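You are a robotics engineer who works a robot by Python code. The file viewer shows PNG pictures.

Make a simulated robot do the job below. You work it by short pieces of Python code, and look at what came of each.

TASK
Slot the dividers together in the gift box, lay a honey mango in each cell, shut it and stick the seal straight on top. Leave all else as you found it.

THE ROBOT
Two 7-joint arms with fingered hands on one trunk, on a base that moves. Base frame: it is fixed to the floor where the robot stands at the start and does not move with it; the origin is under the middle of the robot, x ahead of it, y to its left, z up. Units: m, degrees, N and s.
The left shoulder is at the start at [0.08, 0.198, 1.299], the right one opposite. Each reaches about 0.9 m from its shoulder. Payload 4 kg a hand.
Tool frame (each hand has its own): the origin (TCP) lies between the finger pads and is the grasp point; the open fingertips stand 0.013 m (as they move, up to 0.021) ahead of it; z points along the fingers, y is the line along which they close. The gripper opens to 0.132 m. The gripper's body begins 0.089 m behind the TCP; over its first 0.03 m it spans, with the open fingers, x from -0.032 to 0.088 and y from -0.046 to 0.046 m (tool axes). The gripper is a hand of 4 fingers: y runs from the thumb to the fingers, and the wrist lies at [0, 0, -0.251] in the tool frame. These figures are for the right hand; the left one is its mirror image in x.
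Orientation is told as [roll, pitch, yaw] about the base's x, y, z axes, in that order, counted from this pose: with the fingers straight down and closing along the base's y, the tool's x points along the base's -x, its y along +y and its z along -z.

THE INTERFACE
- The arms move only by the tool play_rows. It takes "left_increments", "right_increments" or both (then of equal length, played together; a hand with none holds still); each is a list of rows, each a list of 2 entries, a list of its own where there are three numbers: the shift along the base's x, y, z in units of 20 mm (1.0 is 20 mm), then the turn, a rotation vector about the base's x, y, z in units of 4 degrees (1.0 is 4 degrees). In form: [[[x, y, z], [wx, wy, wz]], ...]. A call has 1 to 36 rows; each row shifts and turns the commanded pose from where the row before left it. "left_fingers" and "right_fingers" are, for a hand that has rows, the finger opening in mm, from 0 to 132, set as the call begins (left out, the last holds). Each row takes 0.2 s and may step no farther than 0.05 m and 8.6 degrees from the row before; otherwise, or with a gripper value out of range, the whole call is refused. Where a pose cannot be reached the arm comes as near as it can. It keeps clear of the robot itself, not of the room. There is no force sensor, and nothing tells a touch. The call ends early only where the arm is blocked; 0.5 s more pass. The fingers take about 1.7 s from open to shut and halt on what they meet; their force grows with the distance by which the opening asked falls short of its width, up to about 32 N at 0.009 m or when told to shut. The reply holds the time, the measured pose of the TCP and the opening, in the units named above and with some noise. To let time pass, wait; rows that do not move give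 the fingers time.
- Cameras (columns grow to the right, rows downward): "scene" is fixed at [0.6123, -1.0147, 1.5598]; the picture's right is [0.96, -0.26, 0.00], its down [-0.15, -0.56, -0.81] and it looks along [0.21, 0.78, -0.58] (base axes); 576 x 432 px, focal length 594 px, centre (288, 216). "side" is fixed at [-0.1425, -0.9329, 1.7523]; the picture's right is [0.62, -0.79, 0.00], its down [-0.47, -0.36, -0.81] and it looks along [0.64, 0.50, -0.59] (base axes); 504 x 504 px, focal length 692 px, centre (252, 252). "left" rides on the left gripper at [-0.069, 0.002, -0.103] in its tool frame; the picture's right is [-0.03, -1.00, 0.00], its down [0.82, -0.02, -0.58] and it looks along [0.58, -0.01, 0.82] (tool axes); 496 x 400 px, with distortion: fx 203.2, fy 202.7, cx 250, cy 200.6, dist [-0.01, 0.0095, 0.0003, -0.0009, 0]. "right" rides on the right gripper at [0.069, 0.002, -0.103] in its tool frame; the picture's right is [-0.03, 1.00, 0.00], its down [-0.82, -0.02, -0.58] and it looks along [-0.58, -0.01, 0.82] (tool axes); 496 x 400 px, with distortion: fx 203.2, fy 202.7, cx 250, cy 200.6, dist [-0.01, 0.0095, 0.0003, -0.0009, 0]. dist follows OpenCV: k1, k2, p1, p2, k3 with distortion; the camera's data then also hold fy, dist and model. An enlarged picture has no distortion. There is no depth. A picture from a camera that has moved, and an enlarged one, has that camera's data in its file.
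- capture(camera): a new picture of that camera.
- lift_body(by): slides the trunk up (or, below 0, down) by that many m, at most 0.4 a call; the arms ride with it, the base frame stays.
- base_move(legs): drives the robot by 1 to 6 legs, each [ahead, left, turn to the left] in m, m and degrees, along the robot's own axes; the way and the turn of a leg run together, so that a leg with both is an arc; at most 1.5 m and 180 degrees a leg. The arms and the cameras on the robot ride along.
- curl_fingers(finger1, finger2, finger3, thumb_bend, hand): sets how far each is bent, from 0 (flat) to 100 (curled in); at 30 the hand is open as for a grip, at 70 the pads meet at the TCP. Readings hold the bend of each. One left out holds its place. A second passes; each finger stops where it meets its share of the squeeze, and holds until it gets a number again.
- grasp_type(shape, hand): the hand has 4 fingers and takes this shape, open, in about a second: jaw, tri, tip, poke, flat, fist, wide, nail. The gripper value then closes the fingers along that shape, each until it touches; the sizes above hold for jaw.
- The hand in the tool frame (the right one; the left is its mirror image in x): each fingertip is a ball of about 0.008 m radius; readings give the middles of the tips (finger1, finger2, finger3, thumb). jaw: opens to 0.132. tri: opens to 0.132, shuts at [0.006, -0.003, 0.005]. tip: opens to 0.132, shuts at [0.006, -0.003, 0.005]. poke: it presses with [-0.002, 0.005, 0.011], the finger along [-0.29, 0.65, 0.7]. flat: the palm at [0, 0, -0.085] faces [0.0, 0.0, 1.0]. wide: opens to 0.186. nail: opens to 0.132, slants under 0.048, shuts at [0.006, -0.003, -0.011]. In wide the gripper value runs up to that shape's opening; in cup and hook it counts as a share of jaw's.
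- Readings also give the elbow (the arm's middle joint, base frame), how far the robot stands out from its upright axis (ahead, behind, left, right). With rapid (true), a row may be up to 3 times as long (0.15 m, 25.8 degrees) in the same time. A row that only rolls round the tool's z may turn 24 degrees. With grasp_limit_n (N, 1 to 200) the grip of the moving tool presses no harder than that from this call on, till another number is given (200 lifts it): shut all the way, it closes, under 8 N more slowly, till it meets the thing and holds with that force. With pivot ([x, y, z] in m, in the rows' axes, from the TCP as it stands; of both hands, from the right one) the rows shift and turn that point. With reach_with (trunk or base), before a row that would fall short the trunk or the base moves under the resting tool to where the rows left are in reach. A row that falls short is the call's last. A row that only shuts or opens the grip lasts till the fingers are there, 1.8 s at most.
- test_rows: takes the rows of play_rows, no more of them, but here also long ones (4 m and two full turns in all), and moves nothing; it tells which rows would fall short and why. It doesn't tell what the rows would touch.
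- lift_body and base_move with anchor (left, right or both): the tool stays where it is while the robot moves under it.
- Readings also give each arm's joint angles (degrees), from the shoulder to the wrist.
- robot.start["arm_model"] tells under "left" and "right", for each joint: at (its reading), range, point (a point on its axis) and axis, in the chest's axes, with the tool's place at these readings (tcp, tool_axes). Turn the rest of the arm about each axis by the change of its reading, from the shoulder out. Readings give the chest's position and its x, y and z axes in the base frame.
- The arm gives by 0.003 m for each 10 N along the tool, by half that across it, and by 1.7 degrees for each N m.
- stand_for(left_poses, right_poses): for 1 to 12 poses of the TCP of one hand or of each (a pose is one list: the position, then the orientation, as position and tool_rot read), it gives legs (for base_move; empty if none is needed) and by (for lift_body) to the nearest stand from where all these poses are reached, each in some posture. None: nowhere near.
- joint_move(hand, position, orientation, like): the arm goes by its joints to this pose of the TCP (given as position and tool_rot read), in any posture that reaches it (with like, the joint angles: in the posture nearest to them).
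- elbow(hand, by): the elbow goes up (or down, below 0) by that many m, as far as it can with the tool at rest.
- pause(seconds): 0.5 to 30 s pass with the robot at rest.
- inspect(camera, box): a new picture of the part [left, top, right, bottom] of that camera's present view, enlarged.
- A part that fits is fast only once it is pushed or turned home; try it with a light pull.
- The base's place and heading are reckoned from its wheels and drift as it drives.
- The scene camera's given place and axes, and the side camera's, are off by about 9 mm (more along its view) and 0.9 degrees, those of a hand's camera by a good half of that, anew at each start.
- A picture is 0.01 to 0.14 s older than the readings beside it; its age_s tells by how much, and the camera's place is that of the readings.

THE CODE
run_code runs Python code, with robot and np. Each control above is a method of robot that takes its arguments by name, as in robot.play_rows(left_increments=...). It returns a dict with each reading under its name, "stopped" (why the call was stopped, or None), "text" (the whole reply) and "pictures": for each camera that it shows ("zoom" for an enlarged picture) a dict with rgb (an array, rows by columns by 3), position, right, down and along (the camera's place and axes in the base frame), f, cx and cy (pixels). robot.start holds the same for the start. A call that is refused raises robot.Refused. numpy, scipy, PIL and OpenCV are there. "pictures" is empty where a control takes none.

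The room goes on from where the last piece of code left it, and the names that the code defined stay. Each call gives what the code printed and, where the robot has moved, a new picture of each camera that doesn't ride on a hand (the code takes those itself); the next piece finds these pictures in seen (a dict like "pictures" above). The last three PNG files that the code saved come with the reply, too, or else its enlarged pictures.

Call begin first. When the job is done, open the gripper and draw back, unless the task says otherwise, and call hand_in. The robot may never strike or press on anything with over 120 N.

Request:
begin()

```text
The code runs in /workdir/runs/start0.
t: 0.0
left_position: [0.4585, 0.02, 1.0004]
left_tool_rot: [0.0, 0.0, 0.0]
left_gripper_width: 0.1319
left_shape: jaw
left_bend: [30.0, 30.0, 30.0, 30.0]
left_fingertips: [[-0.0178, 0.0745, 0.0051], [0.0178, 0.0748, 0.0045], [0.0184, -0.073, 0.005], [-0.0186, -0.0749, 0.0051]]
left_joint angles: [-25.0, -14.5, 94.1, 38.3, 106.3, 163.4, -138.7]
left_elbow: [0.1981, 0.1421, 1.1432]
right_position: [0.3387, -0.4087, 0.9497]
right_tool_rot: [0.0, -0.1, 0.0]
right_gripper_width: 0.132
right_shape: jaw
right_bend: [30.0, 30.0, 30.0, 30.0]
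right_fingertips: [[0.0187, 0.074, 0.0052], [-0.018, 0.0742, 0.0051], [-0.0178, -0.074, 0.0049], [0.0185, -0.0732, 0.0052]]
right_joint angles: [39.4, -39.8, 90.2, 67.7, 105.8, 163.9, -23.6]
right_elbow: [0.1134, -0.2269, 1.0909]
trunk travel left (down, up): [-0.708, 0.132]
robot x, y, heading: [-0.0032, 0.0014, -0.1]
stands out: [0.553, 0.275, 0.287, 0.491]
chest position: [0.0015, -0.0008, 1.2989]
chest axes: [[1.0, 0.0, -0.0015], [0.0, 1.0, 0.0008], [0.0015, -0.0008, 1.0]]
at 0 s; pictures: scene, side
```

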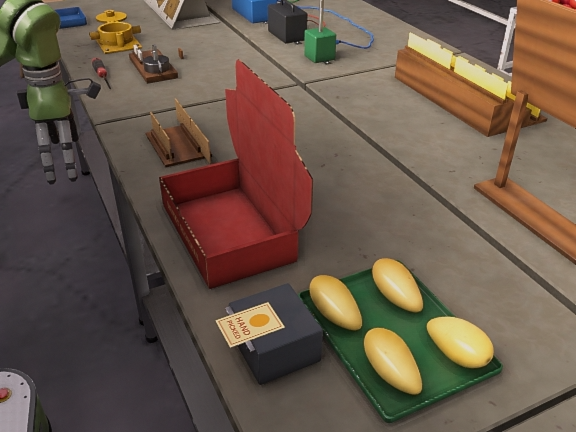

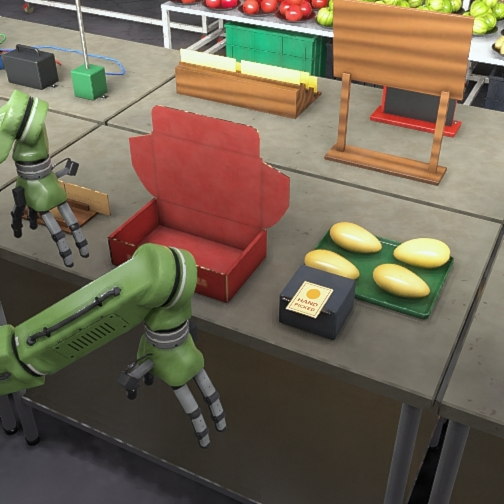

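```python
import json
print(robot.start.keys())
print(robot.start['arm_model'])
from PIL import Image
import os
def save(p,name):
    Image.fromarray(np.asarray(p['rgb']).astype(np.uint8)).save(name)
r=robot.inspect(camera='scene',box=[130,80,250,180]); z1=r['pictures']['zoom']; print(z1['rgb'].shape); print({k:v for k,v in z1.items() if k!='rgb'})
r=robot.inspect(camera='scene',box=[140,50,340,300]); z2=r['pictures']['zoom']
r=robot.inspect(camera='scene',box=[200,240,520,430]); z3=r['pictures']['zoom']
print(r['text'])
```

```text
dict_keys(['stopped', 'text', 't', 'left_position', 'left_tool_rot', 'left_gripper_width', 'left_shape', 'left_bend', 'left_fingertips', 'left_joint angles', 'left_elbow', 'right_position', 'right_tool_rot', 'right_gripper_width', 'right_shape', 'right_bend', 'right_fingertips', 'right_joint angles', 'right_elbow', 'trunk travel left (down, up)', 'robot x, y, heading', 'stands out', 'chest position', 'chest axes', 'pictures', 'arm_model'])
{'left': {'at': [-25.02, -14.46, 94.1, 38.34, 106.3, 163.36, -138.67], 'range': [[-107.0, 107.0], [-66.0, 124.0], [-26.0, 95.0], [2.0, 147.0], [-164.0, 164.0], [-164.0, 164.0], [-172.0, 172.0]], 'point': [[0.0779, 0.1987, 0.1001], [0.0781, 0.1986, 0.0001], [0.0403, 0.2162, -0.1626], [0.1959, 0.1436, -0.1571], [0.2893, 0.1, -0.1429], [0.4552, 0.0225, -0.0453], [0.4553, 0.0225, -0.1153]], 'axis': [[-0.0015, 0.0008, 1.0], [-0.423, -0.9061, 0.0001], [-0.423, -0.9061, 0.0001], [-0.423, -0.9061, 0.0001], [-0.7995, 0.3732, -0.4706], [-0.6515, 0.5724, 0.4979], [-0.0024, 0.0012, 1.0]], 'slides': [False, False, False, False, False, False, False], 'tcp': [0.4558, 0.0222, -0.2966], 'tool_axes': [[-1.0, -0.0002, -0.0024], [-0.0002, 1.0, -0.0012], [0.0024, -0.0012, -1.0]]}, 'right': {'at': [39.39, -39.76, 90.16, 67.68,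 105.85, 163.87, -23.55], 'range': [[-107.0, 107.0], [-66.0, 124.0], [-26.0, 95.0], [2.0, 147.0], [-164.0, 164.0], [-164.0, 164.0], [-172.0, 172.0]], 'point': [[0.0779, -0.1964, 0.1005], [0.0781, -0.1965, 0.0004], [-0.0048, -0.1284, -0.1289], [0.1131, -0.2252, -0.2079], [0.1928, -0.2906, -0.1936], [0.3341, -0.4067, -0.0956], [0.3343, -0.4067, -0.1656]], 'axis': [[0.0015, -0.0008, -1.0], [-0.6346, -0.7728, -0.0003], [-0.6346, -0.7728, -0.0003], [-0.6346, -0.7728, -0.0003], [0.6812, -0.5595, 0.4722], [0.7949, -0.3465, -0.4981], [0.0022, -0.0009, -1.0]], 'slides': [False, False, False, False, False, False, False], 'tcp': [0.3347, -0.4069, -0.3469], 'tool_axes': [[-1.0, 0.0001, -0.0022], [0.0001, 1.0, -0.0009], [0.0022, -0.0009, -1.0]]}}
(432, 576, 3)
{'position': array([ 0.6123, -1.0147,  1.5598]), 'right': array([ 0.9648, -0.263 ,  0.    ]), 'down': array([-0.1534, -0.5627, -0.8123]), 'along': array([ 0.2136,  0.7837, -0.5832]), 'f': 2563.7, 'cx': 711.4, 'cy': 587.5, 'age_s': 0.038}
1.80 times; it has an f, cx and cy of its own
at 0 s; pictures: 002_zoom.png, 003_zoom.png, 004_zoom.png
```

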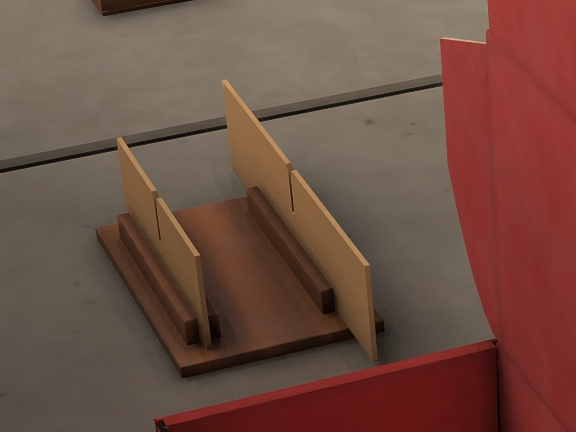

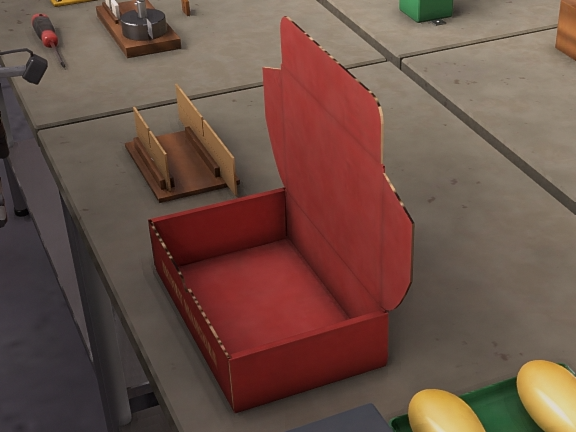

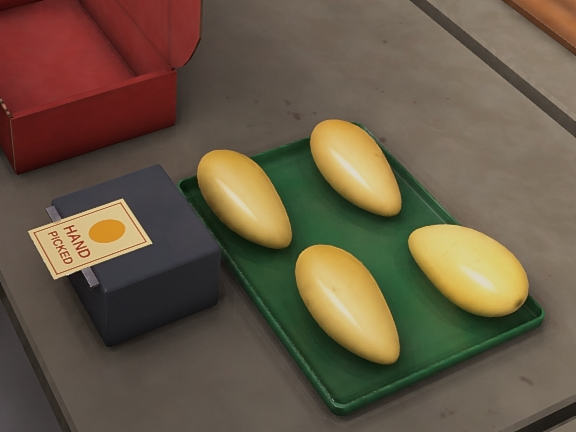

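```python
import cv2
def zoom(cam,box,name=None):
    r=robot.inspect(camera=cam,box=box); p=r['pictures']['zoom']
    if name: save(p,name)
    return p
def cap(cam,name=None):
    r=robot.capture(camera=cam); p=r['pictures'][cam]
    if name: save(p,name)
    return p
zs1=zoom('side',[30,160,130,260],'a.png')
pl=cap('left','b.png'); pr=cap('right','c.png')
print({k:v for k,v in pl.items() if k!='rgb'})
```

```text
{'position': array([0.527 , 0.0231, 1.1032]), 'right': array([ 2.500e-02, -9.997e-01,  6.000e-04]), 'down': array([-0.8151, -0.02  ,  0.5789]), 'along': array([-0.5787, -0.0151, -0.8154]), 'f': 203.2, 'cx': 250.0, 'cy': 200.6, 'fy': 202.7, 'dist': array([-0.01  ,  0.0095,  0.0003, -0.0009,  0.    ]), 'model': 'radial', 'age_s': 0.026}
at 0 s; pictures: a.png, b.png, c.png
```

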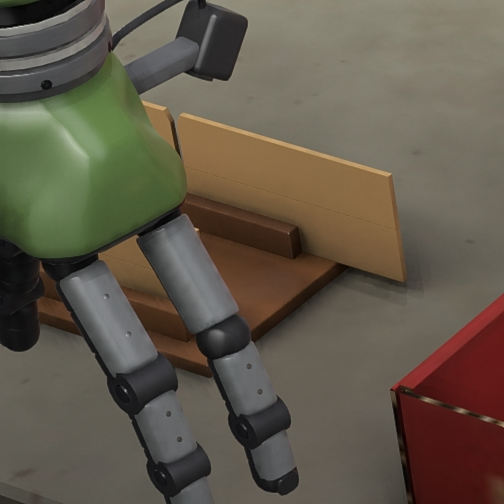

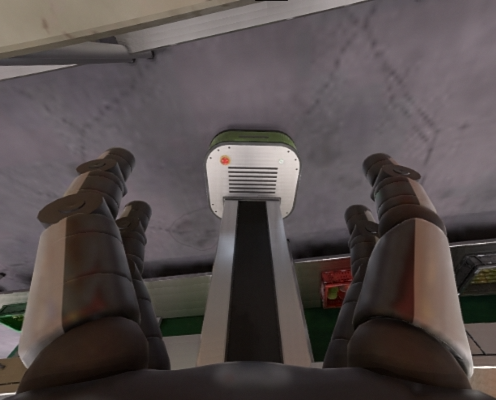

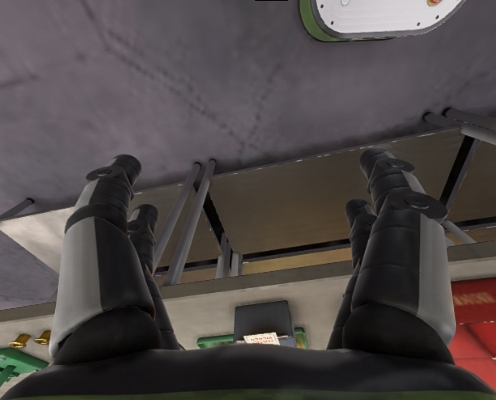

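```python
from scipy.spatial.transform import Rotation as Rot
np.set_printoptions(precision=4,suppress=True,linewidth=150)
def ray(p,u,v):
    if 'dist' in p and p['dist'] is not None:
        K=np.array([[p['f'],0,p['cx']],[0,p.get('fy',p['f']),p['cy']],[0,0,1.]])
        x,y=cv2.undistortPoints(np.array([[[u,v]]],float),K,np.array(p['dist'],float))[0,0]
    else:
        x=(u-p['cx'])/p['f']; y=(v-p['cy'])/p['f']
    d=np.array(p['along'])+x*np.array(p['right'])+y*np.array(p['down'])
    return np.array(p['position'],float),d/np.linalg.norm(d)
def proj(p,X):
    d=np.array(X,float)-p['position']; z=d@p['along']; x=d@p['right']/z; y=d@p['down']/z
    if 'dist' in p and p['dist'] is not None:
        k1,k2,p1,p2,k3=p['dist']; r2=x*x+y*y; s=1+k1*r2+k2*r2*r2+k3*r2**3
        x,y=x*s+2*p1*x*y+p2*(r2+2*x*x), y*s+p1*(r2+2*y*y)+2*p2*x*y
    return np.array([p['cx']+p['f']*x,p['cy']+p.get('fy',p['f'])*y])
def tri(*obs):
    A=np.zeros((3,3));b=np.zeros(3);rs=[]
    for p,u,v in obs:
        o,d=ray(p,u,v);M=np.eye(3)-np.outer(d,d);A+=M;b+=M@o;rs.append((o,M))
    X=np.linalg.solve(A,b)
    return X,[round(float(np.linalg.norm(M@(X-o))),4) for o,M in rs]
def onz(p,u,v,z):
    o,d=ray(p,u,v); return o+d*(z-o[2])/d[2]
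S0=robot.start['pictures']['scene'];D0=robot.start['pictures']['side']
for n,a,b in [('FR top',(206,260),(228,270)),('FR bot',(209,289),(227,303)),('BR top',(297,231),(266,228)),('BR bot',(297,263),(266,258)),('FL top',(161,178),(109,240)),('BL top',(240,159),(157,198)),('traynear',(393,418),(428,316)),('trayBR',(501,367),(453,259)),('seal circle',(260,320),(313,295))]:
    print(n,tri((S0,*a),(D0,*b)))
print('long div top',tri((z1,369,264),(zs1,391,174)),tri((z1,376,358),(zs1,405,280)),tri((z1,293,169),(zs1,177,113)))
za=zoom('side',[100,100,300,310],'a.png'); zb=zoom('side',[270,200,460,350],'b.png'); zc=zoom('scene',[145,95,217,170],'c.png')
```

```text
FR top (array([ 0.6823, -0.2277,  0.9112]), [0.0016, 0.0016])
FR bot (array([ 0.6816, -0.2208,  0.8301]), [0.0047, 0.0047])
BR top (array([ 0.8534, -0.1916,  0.9087]), [0.0016, 0.0016])
BR bot (array([ 0.8539, -0.1914,  0.8298]), [0.0038, 0.0038])
FL top (array([0.6311, 0.067 , 0.8952]), [0.0077, 0.0077])
BL top (array([0.8047, 0.0904, 0.9046]), [0.0047, 0.0047])
traynear (array([ 0.8861, -0.5671,  0.8428]), [0.0066, 0.0066])
trayBR (array([ 1.0739, -0.5325,  0.8551]), [0.0044, 0.0044])
seal circle (array([ 0.738 , -0.3903,  0.9025]), [0.0056, 0.0056])
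long div top (array([0.7538, 0.2046, 0.8958]), [0.0049, 0.0049]) (array([0.7531, 0.2048, 0.837 ]), [0.0054, 0.0054]) (array([0.7299, 0.3302, 0.8946]), [0.0051, 0.0051])
at 0 s; pictures: a.png, b.png, c.png
```

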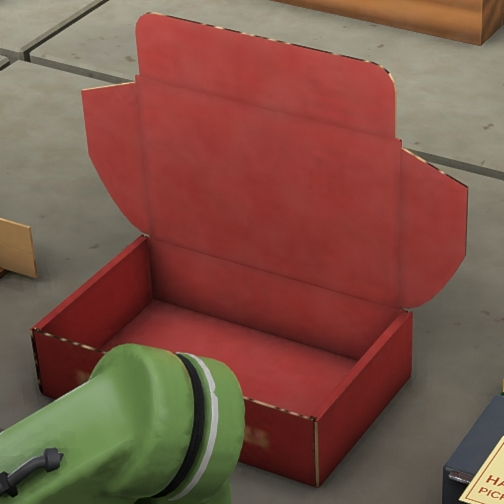

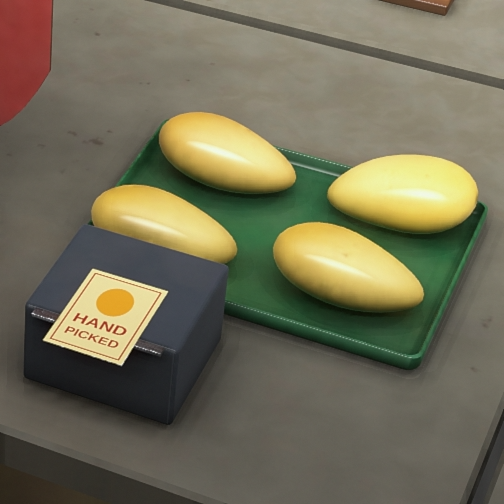

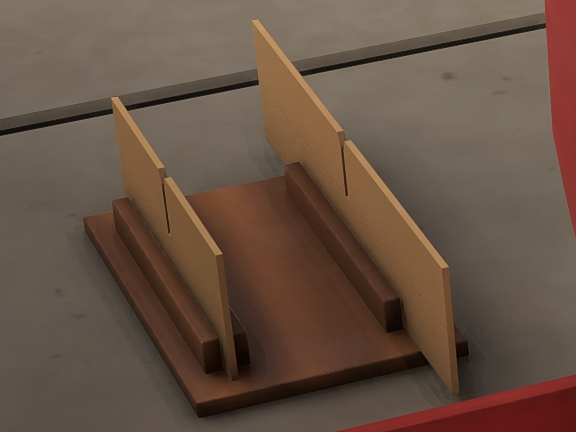

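```python
for px in [(96,126),(150,243),(237,431)]: print('edge scene',onz(S0,*px,0.83))
for px in [(0,250),(240,335),(436,402)]: print('edge side',onz(D0,*px,0.83))
for z in [0.0,0.15,0.25,0.3]: print(z,onz(pl,250,143,z),onz(pl,207,160,z),onz(pl,299,160,z))
print(tri((pl,224,160),(pr,433,0)), tri((pl,224,160),(S0,3,393)))
for n,a,b in [('lid TL',(238,89),(154,131)),('flapL tip',(226,90),(131,137)),('flapR tip',(312,177),(290,175)),('lid TR',(296,146),(260,157)),('tuck TL',(239,61),(156,106)),('tuck TR',(293,110),(256,128))]:
    print(n,tri((S0,*a),(D0,*b)))
zoom('side',[130,100,300,240],'a.png');zoom('scene',[210,50,330,240],'b.png');zoom('scene',[210,280,330,390],'c.png')
```

```text
edge scene [0.4929 0.499  0.83  ]
edge scene [ 0.5915 -0.0506  0.83  ]
edge scene [ 0.6748 -0.5136  0.83  ]
edge side [0.5027 0.2961 0.83  ]
edge side [ 0.6197 -0.3069  0.83  ]
edge side [ 0.6978 -0.6817  0.83  ]
0.0 [0.1366 0.0124 0.    ] [0.0289 0.2605 0.    ] [ 0.0424 -0.2761  0.    ]
0.15 [0.1897 0.0139 0.15  ] [0.0966 0.2283 0.15  ] [ 0.1083 -0.2354  0.15  ]
0.25 [0.2251 0.0148 0.25  ] [0.1418 0.2067 0.25  ] [ 0.1522 -0.2083  0.25  ]
0.3 [0.2427 0.0153 0.3   ] [0.1643 0.196  0.3   ] [ 0.1742 -0.1947  0.3   ]
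(array([0.144 , 0.1285, 0.2375]), [0.0062, 0.0062]) (array([0.1601, 0.1253, 0.291 ]), [0.0018, 0.0018])
lid TL (array([0.8076, 0.0822, 1.0737]), [0.0012, 0.0012])
flapL tip (array([0.7926, 0.1423, 1.0472]), [0.0019, 0.0019])
flapR tip (array([ 0.8623, -0.2435,  1.0542]), [0.0011, 0.0011])
lid TR (array([ 0.8557, -0.1724,  1.0739]), [0.0009, 0.0009])
tuck TL (array([0.8105, 0.072 , 1.1346]), [0.0017, 0.0017])
tuck TR (array([ 0.8524, -0.1644,  1.1371]), [0.0003, 0.0003])
at 0 s; pictures: a.png, b.png, c.png
```

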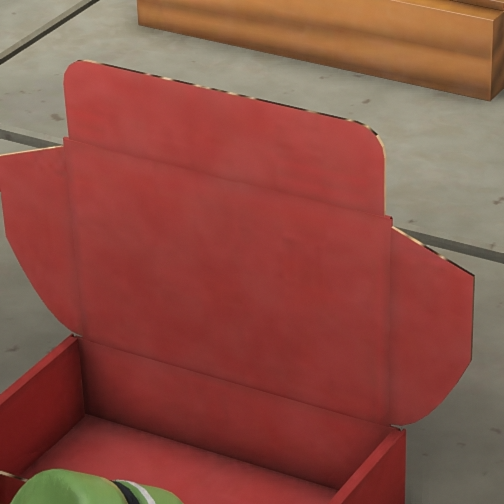

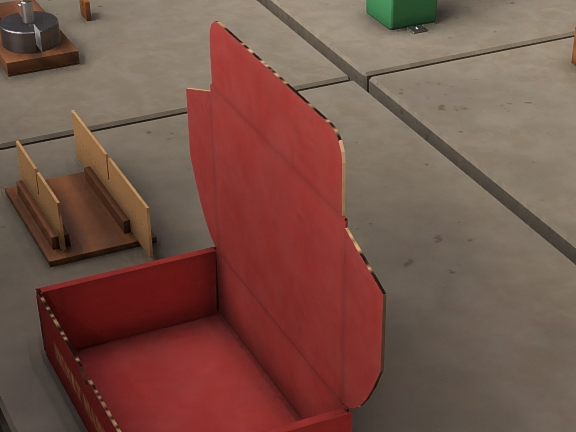

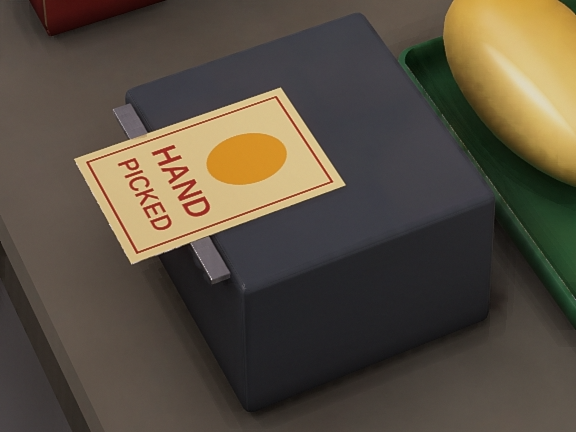

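```python
TH=np.radians(10.2)
RW=Rot.from_euler('z',TH).as_matrix()
def W2B(p): return RW@np.array(p,float)
def B2W(p): return RW.T@np.array(p,float)
R0=np.diag([-1.,1,-1])
def rpy2R(rpy): return Rot.from_euler('xyz',rpy,degrees=True).as_matrix()@R0
def R2rpy(R): return Rot.from_matrix(R@R0.T).as_euler('xyz',degrees=True)
def rot(ax,deg):
    a={'x':[1,0,0],'y':[0,1,0],'z':[0,0,1]}[ax] if isinstance(ax,str) else np.array(ax,float)/np.linalg.norm(ax)
    return Rot.from_rotvec(np.array(a)*np.radians(deg)).as_matrix()
def DOWN(yaw): return rot('z',yaw)@R0   # in W frame
ST={'r':robot.start}
def upd(r):
    if 'left_position' in r: ST['r']=r
    if r.get('stopped'): print('STOPPED:',r['stopped'])
    return r
def pose(h,r=None):
    r=r or ST['r']
    return B2W(r[h+'_position']), RW.T@rpy2R(r[h+'_tool_rot'])
def show(hs=('left','right')):
    r=ST['r']
    for h in hs:
        p,R=pose(h); print(h,'W',p,'rpyW',np.round(R2rpy(R),1),'w',r[h+'_gripper_width'],'j',r[h+'_joint angles'],'elb',B2W(r[h+'_elbow']))
    print('t',r['t'],'base',r['robot x, y, heading'],'chest',B2W(r['chest position']))
def seg(p0,R0_,p1,R1,n):
    dp=RW@(np.array(p1,float)-p0)/n/0.02
    w=RW@Rot.from_matrix(R1@R0_.T).as_rotvec(degrees=True)/n/4
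    return [[dp.tolist(),w.tolist()] for _ in range(n)]
def nrows(p0,Ra,p1,Rb,v,w):
    return int(max(1,np.ceil(np.linalg.norm(np.array(p1)-p0)/v-1e-6),np.ceil(np.degrees(Rot.from_matrix(Rb@Ra.T).magnitude())/w-1e-6)))
def plan(L,Rr,v,w):
    cur={h:pose(h) for h in('left','right')}
    way={'left':L,'right':Rr}; way={h:(x if isinstance(x,list) else [x]) for h,x in way.items() if x is not None}
    rows={h:[] for h in way}
    for i in range(max(len(x) for x in way.values())):
        tg={}
        for h,x in way.items():
            p,R=x[i] if i<len(x) else (None,None)
            tg[h]=(cur[h][0] if p is None else np.array(p,float), cur[h][1] if R is None else R)
        n=max(nrows(*cur[h],*tg[h],v,w) for h in way)
        for h in way:
            rows[h]+=seg(*cur[h],*tg[h],n); cur[h]=tg[h]
    return rows,cur
def go(L=None,R=None,v=0.03,w=6,lf=None,rf=None,test=False,**kw):
    rows,cur=plan(L,R,v,w)
    N=len(next(iter(rows.values())))
    if test:
        rows,cur=plan(L,R,0.1,20)
        r=robot.test_rows(**{h+'_increments':x for h,x in rows.items()}); print(r['text']); return r
    for i in range(0,N,36):
        a={h+'_increments':x[i:i+36] for h,x in rows.items()}
        if lf is not None: a['left_fingers']=lf
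        if rf is not None: a['right_fingers']=rf
        r=upd(robot.play_rows(**a,**kw))
        if r.get('stopped'): print(r['text']); break
    for h in rows:
        p,Rm=pose(h); e=np.linalg.norm(p-cur[h][0]); ea=np.degrees(Rot.from_matrix(Rm@cur[h][1].T).magnitude())
        if e>0.003 or ea>1.5: print('OFF',h,p-cur[h][0],round(ea,1))
    return r
def grip(h,mm,n=1,**kw):
    return upd(robot.play_rows(**{h+'_increments':[[[0,0,0],[0,0,0]]]*n,h+'_fingers':mm},**kw))
def Wp(p):
    q=dict(p)
    for k in('position','right','down','along'): q[k]=B2W(p[k])
    return q
r=upd(robot.lift_body(by=0.1)); print(r['text']); show()
```

```text
t: 1.8
left_position: [0.4584, 0.0209, 1.0993]
left_tool_rot: [0.1, 0.1, 0.0]
left_gripper_width: 0.1319
left_shape: jaw
left_bend: [30.0, 30.0, 30.0, 30.0]
left_fingertips: [[-0.0178, 0.0745, 0.0051], [0.0178, 0.0748, 0.0045], [0.0184, -0.073, 0.005], [-0.0186, -0.0749, 0.0051]]
left_joint angles: [-25.1, -14.4, 95.9, 36.3, 106.5, 163.1, -138.4]
left_elbow: [0.1997, 0.1464, 1.2436]
right_position: [0.3371, -0.4087, 1.0497]
right_tool_rot: [0.1, 0.0, 0.0]
right_gripper_width: 0.132
right_shape: jaw
right_bend: [30.0, 30.0, 30.0, 30.0]
right_fingertips: [[0.0187, 0.074, 0.0052], [-0.018, 0.0742, 0.0051], [-0.0178, -0.074, 0.0049], [0.0185, -0.0732, 0.0052]]
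right_joint angles: [39.4, -40.5, 92.6, 65.7, 106.5, 163.1, -22.8]
right_elbow: [0.1145, -0.225, 1.1901]
trunk travel left (down, up): [-0.808, 0.032]
robot x, y, heading: [-0.0032, 0.0014, -0.1]
stands out: [0.554, 0.275, 0.287, 0.492]
chest position: [0.0017, -0.002, 1.394]
chest axes: [[1.0, 0.0, -0.0016], [0.0, 1.0, 0.0009], [0.0016, -0.0009, 1.0]]
left W [ 0.4549 -0.0606  1.0993] rpyW [  0.1   0.1 -10.2] w 0.1319 j [-25.1, -14.4, 95.9, 36.3, 106.5, 163.1, -138.4] elb [0.2225 0.1087 1.2436]
right W [ 0.2594 -0.4619  1.0497] rpyW [  0.1   0.  -10.2] w 0.132 j [39.4, -40.5, 92.6, 65.7, 106.5, 163.1, -22.8] elb [ 0.0728 -0.2417  1.1901]
t 1.8 base [-0.0032, 0.0014, -0.1] chest [ 0.0013 -0.0023  1.394 ]
at 2 s; pictures: scene, side
```

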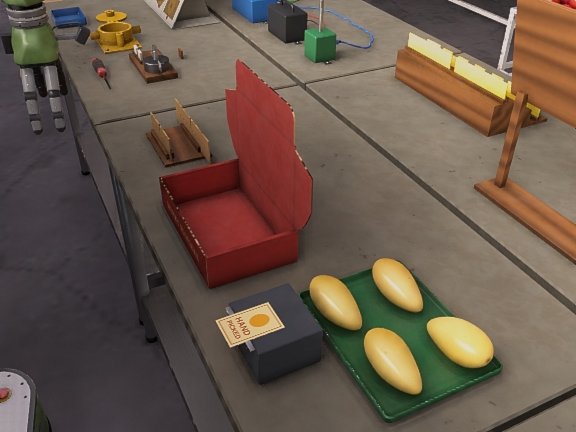

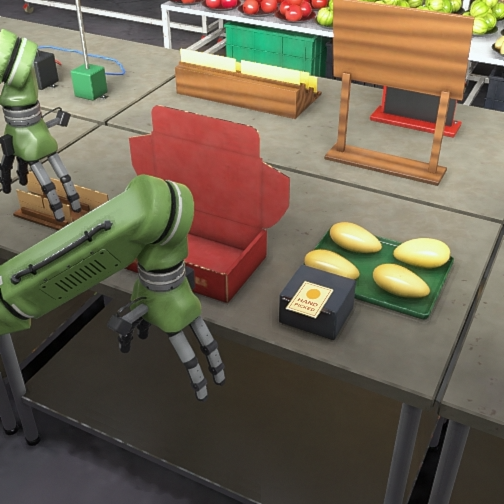

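```python
go(L=(B2W([0.36,0.36,1.10]),DOWN(110)),v=0.04,w=8); show()
tgt=W2B([0.245,-0.21,0]); x,y,hd=ST['r']['robot x, y, heading']
r=upd(robot.base_move(legs=[[0,0,10.2-hd]])); x,y,hd=r['robot x, y, heading']
d=rot('z',-hd)@(tgt-[x,y,0]); print(d)
r=upd(robot.base_move(legs=[[d[0],d[1],0]])); print(r['text']); show()
```

```text
OFF left [ 0.0361 -0.3489  0.    ] 119.1
left W [ 0.4541 -0.0583  1.1   ] rpyW [ 0.  -0.2 -9.1] w 0.1319 j [-24.8, -15.2, 95.8, 37.6, 106.4, 163.0, -137.7] elb [0.2182 0.1056 1.2387]
right W [ 0.2602 -0.4611  1.0487] rpyW [  0.1   0.  -10.2] w 0.132 j [39.4, -40.8, 92.7, 66.0, 106.5, 163.1, -22.9] elb [ 0.0729 -0.2424  1.1917]
t 2.8 base [-0.0032, 0.0014, -0.1] chest [ 0.0012 -0.0023  1.3941]
[ 0.2421 -0.2081  0.    ]
t: 7.2
left_position: [0.7209, -0.0578, 1.0989]
left_tool_rot: [0.1, -0.1, 11.4]
left_gripper_width: 0.1319
left_shape: jaw
left_bend: [30.0, 30.0, 30.0, 30.0]
left_fingertips: [[-0.0178, 0.0745, 0.0051], [0.0178, 0.0748, 0.0045], [0.0184, -0.073, 0.005], [-0.0186, -0.0749, 0.0051]]
left_joint angles: [-24.8, -15.2, 95.7, 37.6, 106.5, 163.0, -137.6]
left_elbow: [0.4395, 0.0117, 1.2382]
right_position: [0.6801, -0.5045, 1.048]
right_tool_rot: [0.2, 0.1, 10.4]
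right_gripper_width: 0.132
right_shape: jaw
right_bend: [30.0, 30.0, 30.0, 30.0]
right_fingertips: [[0.0187, 0.074, 0.0052], [-0.018, 0.0742, 0.0051], [-0.0178, -0.074, 0.0049], [0.0185, -0.0732, 0.0052]]
right_joint angles: [39.4, -40.9, 92.7, 66.0, 106.5, 163.2, -22.9]
right_elbow: [0.4242, -0.3678, 1.1892]
trunk travel left (down, up): [-0.803, 0.037]
robot x, y, heading: [0.2728, -0.1625, 10.4]
stands out: [0.554, 0.275, 0.286, 0.492]
chest position: [0.2771, -0.166, 1.3935]
chest axes: [[0.9835, 0.1806, -0.0028], [-0.1806, 0.9835, 0.0016], [0.003, -0.0011, 1.0]]
left W [ 0.6993 -0.1845  1.0989] rpyW [ 0.1 -0.1  1.2] w 0.1319 j [-24.8, -15.2, 95.7, 37.6, 106.5, 163.0, -137.6] elb [ 0.4346 -0.0663  1.2382]
right W [ 0.58  -0.617  1.048] rpyW [0.2 0.1 0.2] w 0.132 j [39.4, -40.9, 92.7, 66.0, 106.5, 163.2, -22.9] elb [ 0.3524 -0.4371  1.1892]
t 7.2 base [0.2728, -0.1625, 10.4] chest [ 0.2433 -0.2124  1.3935]
at 7 s; pictures: scene, side
```

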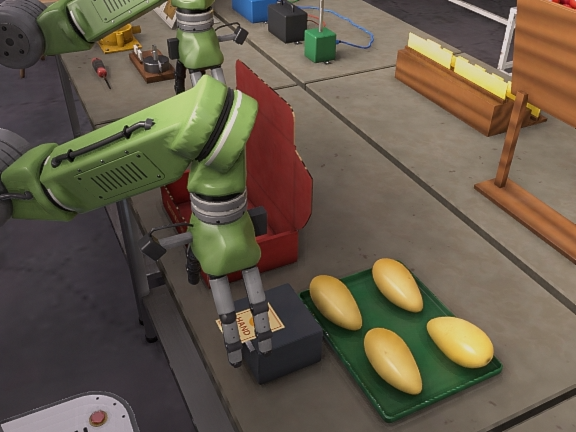

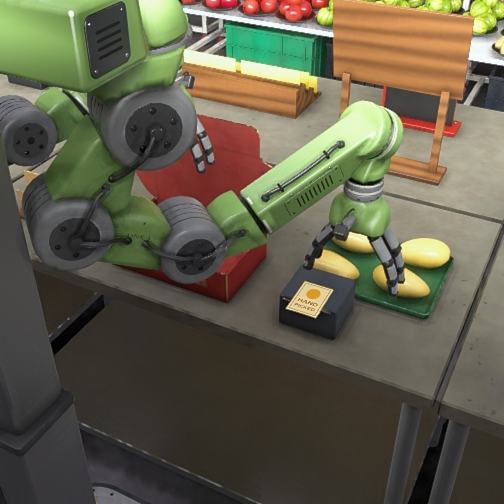

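```python
class Miss(Exception): pass
def go(L=None,R=None,v=0.03,w=6,lf=None,rf=None,test=False,soft=False,**kw):
    rows,cur=plan(L,R,v,w)
    N=len(next(iter(rows.values())))
    if test:
        if N>36: rows,cur=plan(L,R,0.1,20)
        r=robot.test_rows(**{h+'_increments':x for h,x in rows.items()}); print(r['text']); return r
    for i in range(0,N,36):
        a={h+'_increments':x[i:i+36] for h,x in rows.items()}
        if lf is not None: a['left_fingers']=lf
        if rf is not None: a['right_fingers']=rf
        r=upd(robot.play_rows(**a,**kw))
        extra=[l for l in r['text'].split('\n') if not l.startswith(('t:','left_','right_','trunk travel','robot x','stands out','chest '))]
        if extra: print('\n'.join(extra))
        if r.get('stopped') or any('short' in l for l in extra): break
    bad=False
    for h in rows:
        p,Rm=pose(h); e=np.linalg.norm(p-cur[h][0]); ea=np.degrees(Rot.from_matrix(Rm@cur[h][1].T).magnitude())
        if e>0.003 or ea>1.5: print('OFF',h,p-cur[h][0],round(ea,1))
        if e>0.008 or ea>4: bad=True
    if (bad or r.get('stopped')) and not soft: show(); raise Miss('move missed')
    return r
go(L=([0.60,0.15,1.10],DOWN(110)),v=0.04,w=8,test=True)
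go(L=([0.60,0.15,1.05],DOWN(110)),v=0.04,w=8,test=True)
AM=robot.start['arm_model']
def fk(h,q,full=False):
    m=AM[h];Rm=np.eye(3);t=np.zeros(3);pts=[]
    for a,p,q0,qi in zip(m['axis'],m['point'],m['at'],q):
        p=np.array(p);pts.append(Rm@p+t)
        Ri=rot(a,qi-q0); t=Rm@(p-Ri@p)+t; Rm=Rm@Ri
    P=Rm@np.array(m['tcp'])+t; Rt=Rm@np.array(m['tool_axes']).T
    r=ST['r'];C=RW.T@np.array(r['chest axes']).T;c=B2W(r['chest position'])
    if full: return c+C@P,C@Rt,[c+C@x for x in pts]
    return c+C@P,C@Rt
for h in('left','right'):
    P,Rt=fk(h,ST['r'][h+'_joint angles']); print(P,pose(h)[0],R2rpy(Rt))
a=cap('left','a.png');b=cap('right','b.png')
```

```text
left hand would fall short: row 1, 2, 3, 4, 5, 6, 7, 8, 9, 10, 11, 12, 13, 14 (row 1: joint 3, 6 at its end (1 is at the shoulder); short by 0.021 m and 6.0 degrees; no clear posture reaches the last pose from here; it does with the base -0.071 m ahead and -0.071 to the left; it does with the tool turned by [15.0, -26.0, 0.0] degrees about the base axes; with reach_with the robot looks for a place from which the rows are in reach)
left fingertips at the last pose, as now bent (base frame): [[0.49, 0.232, 1.095], [0.508, 0.201, 1.095], [0.636, 0.276, 1.095], [0.618, 0.307, 1.095]]
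left hand would fall short: row 1, 2, 3, 4, 5, 7, 14 (row 1: joint 3, 6 at its end (1 is at the shoulder); short by 0.017 m and 5.0 degrees; no clear posture reaches the last pose from here; it does with the base -0.071 m ahead and 0.071 to the left; it does with the tool turned by [8.0, -13.0, 0.0] degrees about the base axes; with reach_with the robot looks for a place from which the rows are in reach)
left fingertips at the last pose, as now bent (base frame): [[0.49, 0.232, 1.045], [0.508, 0.201, 1.045], [0.636, 0.276, 1.045], [0.618, 0.307, 1.045]]
[ 0.6977 -0.1856  1.0994] [ 0.6993 -0.1845  1.0989] [ 0.0434 -0.2197  1.2332]
[ 0.578  -0.6172  1.0495] [ 0.58  -0.617  1.048] [0.1291 0.1141 0.1794]
at 7 s; pictures: scene, side, a.png, b.png
```

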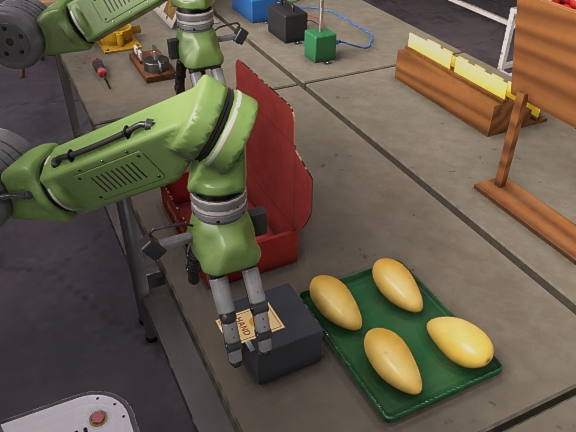

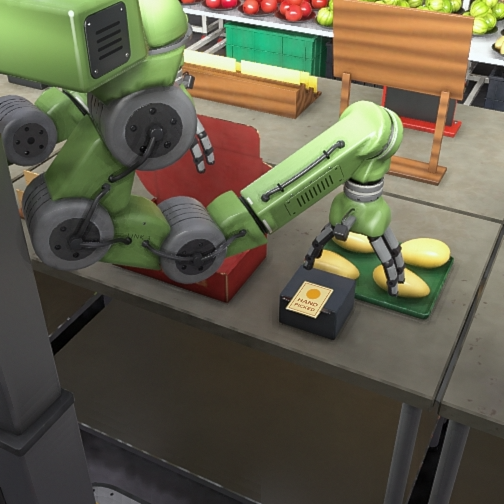

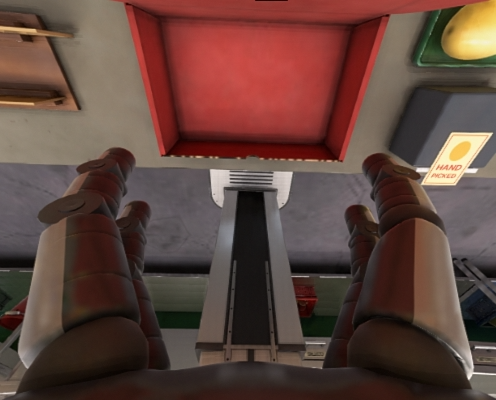

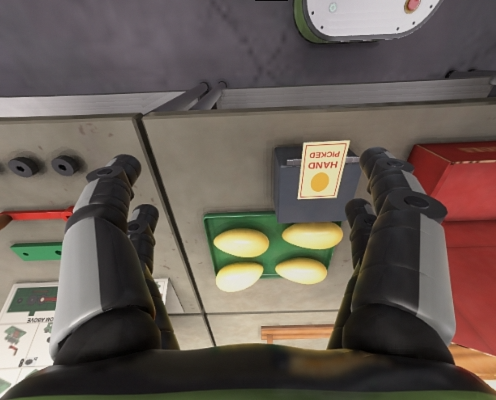

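```python
from scipy.optimize import least_squares
def ik(h,P,Rt,q0=None,tries=1,dz=0,reg=1e-5,seed=0):
    lo,hi=np.array(AM[h]['range']).T; rng=np.random.default_rng(seed); best=None
    P=np.array(P,float)-[0,0,dz]
    for k in range(tries):
        q=np.clip(np.array(q0 if q0 is not None else ST['r'][h+'_joint angles'],float),lo+1,hi-1) if k==0 else rng.uniform(lo+5,hi-5)
        qs=q.copy()
        def f(q):
            p,Rm=fk(h,q); return np.r_[p-P,0.2*Rot.from_matrix(Rm@Rt.T).as_rotvec(),reg*(q-qs)]
        s=least_squares(f,q,bounds=(lo,hi),max_nfev=60,x_scale=50); e=np.linalg.norm(s.fun[:6])
        if best is None or e<best[1]: best=(s.x,e)
        if e<0.001: break
    return best
# planar reach of the wrist with the tool down
m=AM['left'];sh=fk('left',m['at'],True)[2][1];print('shoulder',sh)
out={}
for q2 in range(-66,125,5):
  for q3 in range(-26,96,6):
    for q4 in range(2,148,6):
        a=np.radians([q2-m['at'][1],q2+q3-m['at'][1]-m['at'][2],q2+q3+q4-sum(m['at'][1:4])])
        pts=np.array(m['point']);d=np.array([0.9061,-0.423,0]);pp=np.c_[pts@d,pts[:,2]]
        l=[pp[2]-pp[1],pp[3]-pp[2],pp[5]-pp[3]]
        w_=sum(np.array([[np.cos(t),-np.sin(t)],[np.sin(t),np.cos(t)]])@x for t,x in zip(a,l))
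        pitch=28.07+np.degrees(a[2])
        if pitch<=28.2 and pitch>-150: out.setdefault(round((w_[1]-0.251)/0.04)*0.04,[]).append(w_[0])
for z in sorted(out): print(round(z,2),round(min(out[z]),2),round(max(out[z]),2))
A=Wp(a)
for n,px in [('FL',(162,155)),('FR',(343,161)),('BL',(125,4)),('BR',(389,16))]: print(n,onz(A,*px,0.906))
for n,px in [('FLi',(179,140)),('FRi',(326,144)),('BLi',(160,18)),('BRi',(352,27))]: print(n,onz(A,*px,0.832))
```

```text
shoulder [ 0.3207 -0.0136  1.3937]
-0.88 -0.21 0.21
-0.84 -0.3 0.31
-0.8 -0.37 0.37
-0.76 -0.42 0.42
-0.72 -0.46 0.46
-0.68 -0.5 0.5
-0.64 -0.53 0.53
-0.6 -0.55 0.56
-0.56 -0.58 0.58
-0.52 -0.59 0.59
-0.48 -0.6 0.61
-0.44 0.05 0.62
-0.4 0.07 0.63
-0.36 0.22 0.64
-0.32 0.38 0.64
-0.28 0.45 0.65
-0.24 0.46 0.65
-0.2 0.49 0.65
-0.16 0.52 0.64
-0.12 0.57 0.64
-0.08 0.59 0.63
-0.04 0.59 0.62
0.0 0.58 0.6
0.04 0.57 0.58
0.08 0.56 0.56
Traceback (most recent call last):
  File "code8", line 28, in <module>
    A=Wp(a)
  File "code5", line 64, in Wp
    q=dict(p)
TypeError: cannot convert dictionary update sequence element #0 to a sequence
at 7 s; pictures: none, as the robot has not moved
```

```python
A=Wp(cap('left'))
for n,px in [('FL',(162,155)),('FR',(343,161)),('BL',(125,4)),('BR',(389,16))]: print(n,onz(A,*px,0.906))
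for n,px in [('FLi',(179,140)),('FRi',(326,144)),('BLi',(160,18)),('BRi',(352,27))]: print(n,onz(A,*px,0.832))
Z1=Wp(zoom('left',[115,0,265,170],'a.png'));Z2=Wp(zoom('left',[250,0,400,170],'b.png'))
Z3=Wp(zoom('right',[190,125,370,300],'c.png'))
print({k:v for k,v in Z1.items() if k!='rgb'})
```

```text
FL [ 0.6384 -0.0503  0.906 ]
FR [ 0.6423 -0.3326  0.906 ]
BL [ 0.8076 -0.0459  0.906 ]
BR [ 0.8118 -0.3295  0.906 ]
FLi [ 0.6374 -0.055   0.832 ]
FRi [ 0.6433 -0.328   0.832 ]
BLi [ 0.8065 -0.0552  0.832 ]
BRi [ 0.8099 -0.3204  0.832 ]
{'position': array([ 0.7673, -0.1814,  1.2028]), 'right': array([ 0.0474, -0.9989, -0.0037]), 'down': array([-0.8171, -0.0408,  0.575 ]), 'along': array([-0.5746, -0.0241, -0.8181]), 'f': 469.2, 'cx': 386.4, 'cy': 465.1, 'age_s': 0.029}
at 7 s; pictures: a.png, b.png, c.png
```

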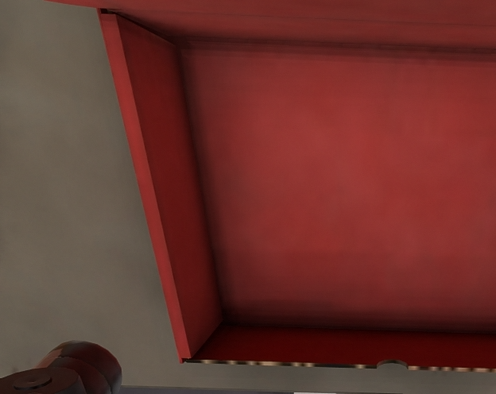

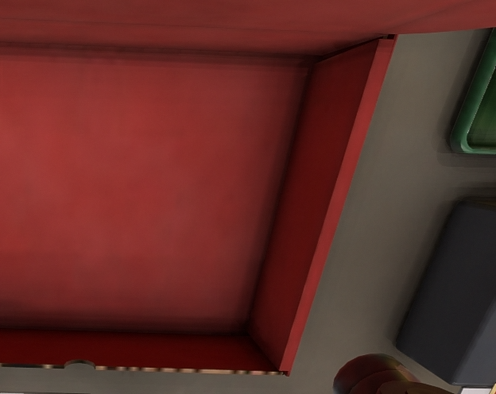

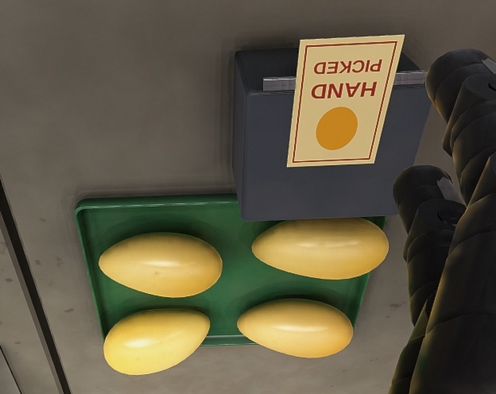

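```python
upd(robot.lift_body(by=0.03))
go(L=[([0.69,-0.18,1.08],DOWN(0)),([0.67,-0.17,1.05],DOWN(0)),([0.67,0.05,1.04],DOWN(0)),([0.68,0.2,1.02],DOWN(0))],v=0.03); show()
LV=[]
LV.append(Wp(cap('left','a.png')))
```

```text
left joints allow a turn about the tool's z of: [0.0, -360.0]
left W [0.6803 0.2005 1.02  ] rpyW [0.2 0.  0.2] w 0.1319 j [30.2, -17.8, 80.8, 42.9, 130.2, 134.1, -170.0] elb [0.4149 0.0491 1.2228]
right W [ 0.5778 -0.6153  1.0795] rpyW [0.1 0.  0.2] w 0.132 j [39.3, -40.4, 91.5, 66.6, 106.9, 162.7, -22.4] elb [ 0.3553 -0.4345  1.2224]
t 12.9 base [0.2727, -0.1624, 10.4] chest [ 0.2405 -0.2093  1.4272]
at 13 s; pictures: scene, side, a.png
```

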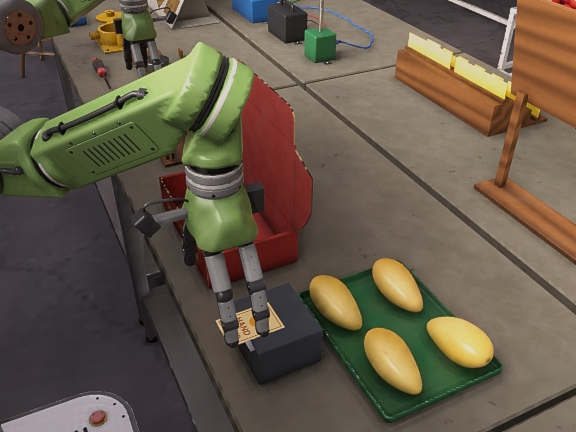

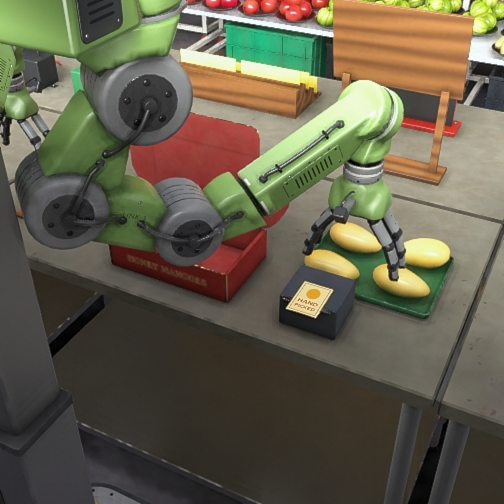

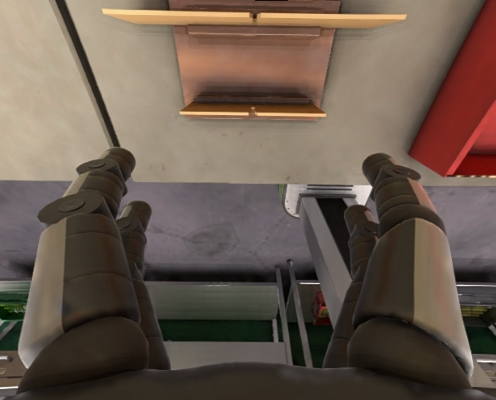

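```python
import time
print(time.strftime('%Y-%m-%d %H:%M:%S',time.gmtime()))
go(R=([0.36,-0.76,1.03],DOWN(-40)),v=0.04,w=8); show(['right'])
def tiles(h,boxes):
    out=[]
    for b in boxes:
        rr=robot.inspect(camera=h,box=b); out.append(Wp(rr['pictures']['zoom']))
    return out
BOX4=[[0,0,248,200],[248,0,496,200],[124,0,372,200],[124,160,372,360]]
CAL={'left':[],'right':[]}
def calview(h):
    t=tiles(h,BOX4); CAL[h].append(dict(t=t,pose=pose(h))); return t
t0=time.time()
t=calview('left'); print(time.time()-t0)
Zr0=Wp(zoom('left',[90,0,420,130],'a.png'))
go(L=([0.72,0.2,1.00],DOWN(90)),v=0.03,w=8); t=calview('left'); save(t[2],'b.png')
go(L=([0.70,0.2,1.00],DOWN(180)),v=0.03,w=8); t=calview('left'); save(t[2],'c.png'); show(['left'])
print(time.time()-t0)
```

```text
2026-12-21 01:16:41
right hand out of reach, approached as far as the arm can: row 1 (row 1: the arm would meet the robot's body; short by 0.034 m and 5.0 degrees)
right joints allow a turn about the tool's z of: [190.0, 0.0]
OFF right [0.2152 0.1423 0.0491] 39.7
left W [0.6801 0.2004 1.0201] rpyW [ 0.2 -0.1  0.2] w 0.1319 j [30.2, -17.8, 80.8, 42.9, 130.2, 134.1, -170.0] elb [0.4149 0.0491 1.2228]
right W [ 0.5752 -0.6177  1.0791] rpyW [ 0.   0.2 -0.3] w 0.132 j [39.8, -40.9, 91.7, 66.9, 106.8, 162.8, -22.5] elb [ 0.3525 -0.4343  1.2229]
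t 13.9 base [0.2727, -0.1624, 10.4] chest [ 0.2405 -0.2096  1.4272]
Traceback (most recent call last):
  File "code11", line 4, in <module>
    go(R=([0.36,-0.76,1.03],DOWN(-40)),v=0.04,w=8); show(['right'])
    ~~^^^^^^^^^^^^^^^^^^^^^^^^^^^^^^^^^^^^^^^^^^^^
  File "code7", line 22, in go
    if (bad or r.get('stopped')) and not soft: show(); raise Miss('move missed')
                                                       ^^^^^^^^^^^^^^^^^^^^^^^^^
Miss: move missed
at 14 s; pictures: scene, side
```

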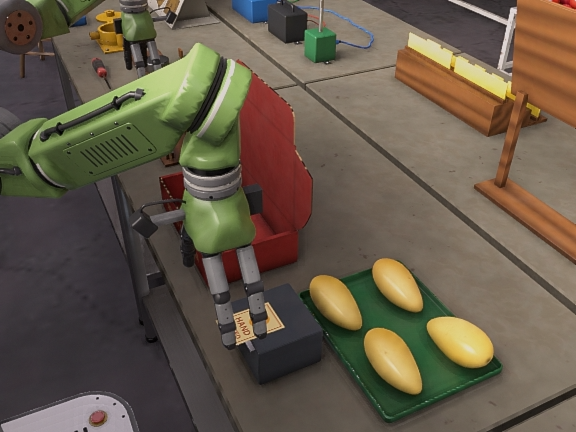

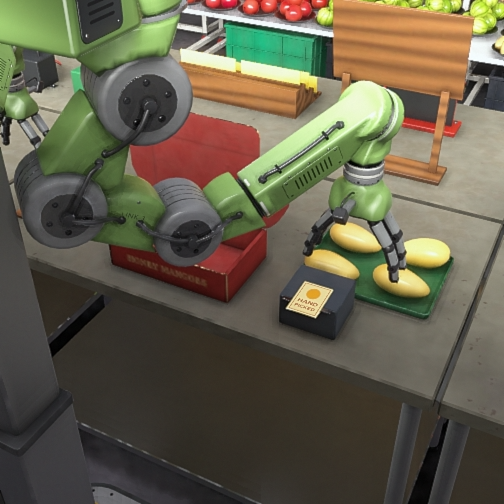

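```python
def tiles(h,boxes):
    out=[]
    for b in boxes:
        rr=robot.inspect(camera=h,box=b); out.append(Wp(rr['pictures']['zoom']))
    return out
BOX4=[[0,0,248,200],[248,0,496,200],[124,0,372,200],[124,160,372,360]]
CAL={'left':[],'right':[]}
def calview(h):
    t=tiles(h,BOX4); CAL[h].append(dict(t=t,pose=pose(h))); return t
t0=time.time()
t=calview('left'); t=calview('right'); print(time.time()-t0)
Zr0=Wp(zoom('left',[90,0,420,130],'a.png'))
go(L=([0.72,0.2,1.00],DOWN(90)),R=([0.68,-0.60,1.03],DOWN(0)),v=0.03,w=8); t=calview('left'); save(t[2],'b.png'); t=calview('right')
go(L=([0.70,0.2,1.00],DOWN(180)),R=([0.72,-0.62,1.03],DOWN(90)),v=0.03,w=8); t=calview('left'); save(t[2],'c.png'); t=calview('right'); show()
print(time.time()-t0)
```

```text
3.9260647296905518
left joints allow a turn about the tool's z of: [100.0, -270.0]
right joints allow a turn about the tool's z of: [180.0, -180.0]
left joints allow a turn about the tool's z of: [190.0, -180.0]
right joints allow a turn about the tool's z of: [270.0, -100.0]
left W [0.7005 0.2008 1.0015] rpyW [ -0.1   0.4 179.9] w 0.1319 j [28.9, -0.9, 44.2, 70.6, 118.5, 149.6, -0.9] elb [0.4376 0.0552 1.1645]
right W [ 0.7199 -0.6205  1.0306] rpyW [ 0.7 -0.1 90.1] w 0.132 j [28.3, -6.6, 76.0, 36.1, 129.9, 134.4, -78.1] elb [ 0.4538 -0.4771  1.2358]
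t 19.7 base [0.2727, -0.1624, 10.4] chest [ 0.2426 -0.209   1.4285]
19.039341926574707
at 20 s; pictures: scene, side, a.png, b.png, c.png
```

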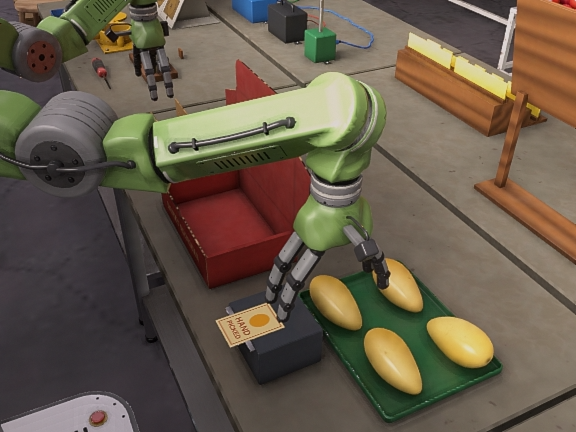

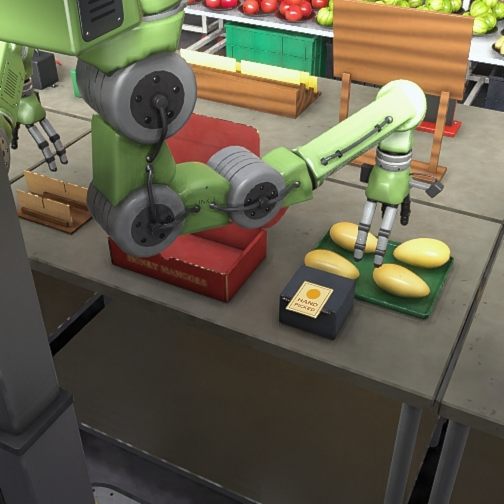

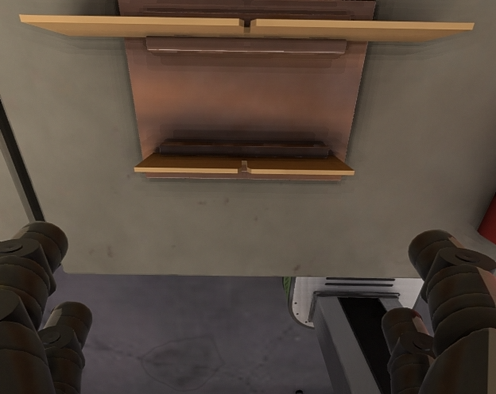

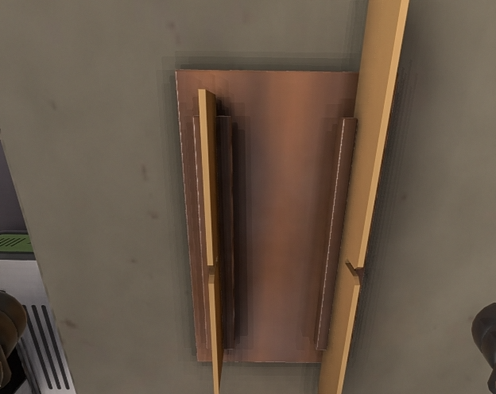

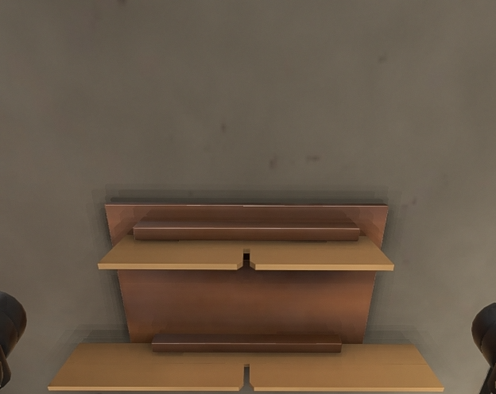

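```python
from PIL import ImageDraw
def inside(p,X,m=6):
    d=np.array(X)-p['position']
    if d@p['along']<=0: return False
    x,y=proj(p,X);H,Wd=p['rgb'].shape[:2]; return m<x<Wd-m and m<y<H-m
def montage(items,name,half=20,s=4,cols=6):
    n=len(items);T=2*half*s;rows=(n+cols-1)//cols
    im=Image.new('RGB',(cols*T,rows*T));recs=[]
    for i,(lab,p,px) in enumerate(items):
        x0=int(round(px[0]))-half;y0=int(round(px[1]))-half
        c=Image.fromarray(p['rgb']).crop((x0,y0,x0+2*half,y0+2*half)).resize((T,T),Image.BICUBIC)
        ImageDraw.Draw(c).text((2,2),f'{i}:{lab}',fill=(0,255,255)); ImageDraw.Draw(c).rectangle((0,0,T-1,T-1),outline=(0,0,0))
        im.paste(c,((i%cols)*T,(i//cols)*T));recs.append((lab,p,x0,y0,(i%cols)*T,(i//cols)*T,s))
    im.save(name);return recs
def unm(rec,X,Y):
    lab,p,x0,y0,ox,oy,s=rec; return p,x0+(X-ox)/s,y0+(Y-oy)/s   # pixel-edge coordinates
b_=CAL['left'][1]['t'][2];c_=CAL['left'][2]['t'][2]
F={'sL':tri((Zr0,134,170),(c_,394,268),(b_,202,90)),'sR':tri((Zr0,354,173),(c_,98,266)),'sS':tri((Zr0,244,171),(c_,247,266),(b_,211,268)),
'lL':tri((Zr0,20,18),(c_,444,390)),'lR':tri((Zr0,474,26),(c_,48,389)),'lS':tri((Zr0,246,23),(c_,247,389),(b_,360,272)),
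'rFL':tri((b_,175,70),(c_,388,205)),'rFR':tri((b_,197,361),(c_,106,204))}
for k,v in F.items(): print(k,v)
items=[];meta=[]
for vi,V in enumerate(CAL['left']):
    for k,(X,_) in F.items():
        c=[t for t in V['t'] if inside(t,X,4)]
        if c:
            t=min(c,key=lambda t:np.linalg.norm(proj(t,X)-[248,200])); items.append((f'{vi}{k}',t,proj(t,X)));meta.append((vi,k))
recL=montage(items,'a.png')
im=np.vstack([np.hstack([V['t'][i]['rgb'] for i in (0,1,3)]) for V in CAL['right']]);Image.fromarray(im).save('b.png');print(im.shape)
```

```text
sL (array([0.6971, 0.2797, 0.8867]), [0.0011, 0.0008, 0.001])
sR (array([0.7003, 0.1176, 0.8842]), [0.0002, 0.0002])
sS (array([0.6983, 0.2   , 0.8814]), [0.001, 0.0011, 0.0018])
lL (array([0.7786, 0.3326, 0.8852]), [0.001, 0.001])
lR (array([0.7827, 0.0683, 0.8859]), [0.0, 0.0])
lS (array([0.7799, 0.2013, 0.8848]), [0.0005, 0.0008, 0.0012])
rFL (array([0.676 , 0.2897, 0.8257]), [0.0001, 0.0001])
rFR (array([0.6786, 0.1098, 0.8282]), [0.0004, 0.0004])
(1182, 1488, 3)
at 20 s; pictures: a.png, b.png
```

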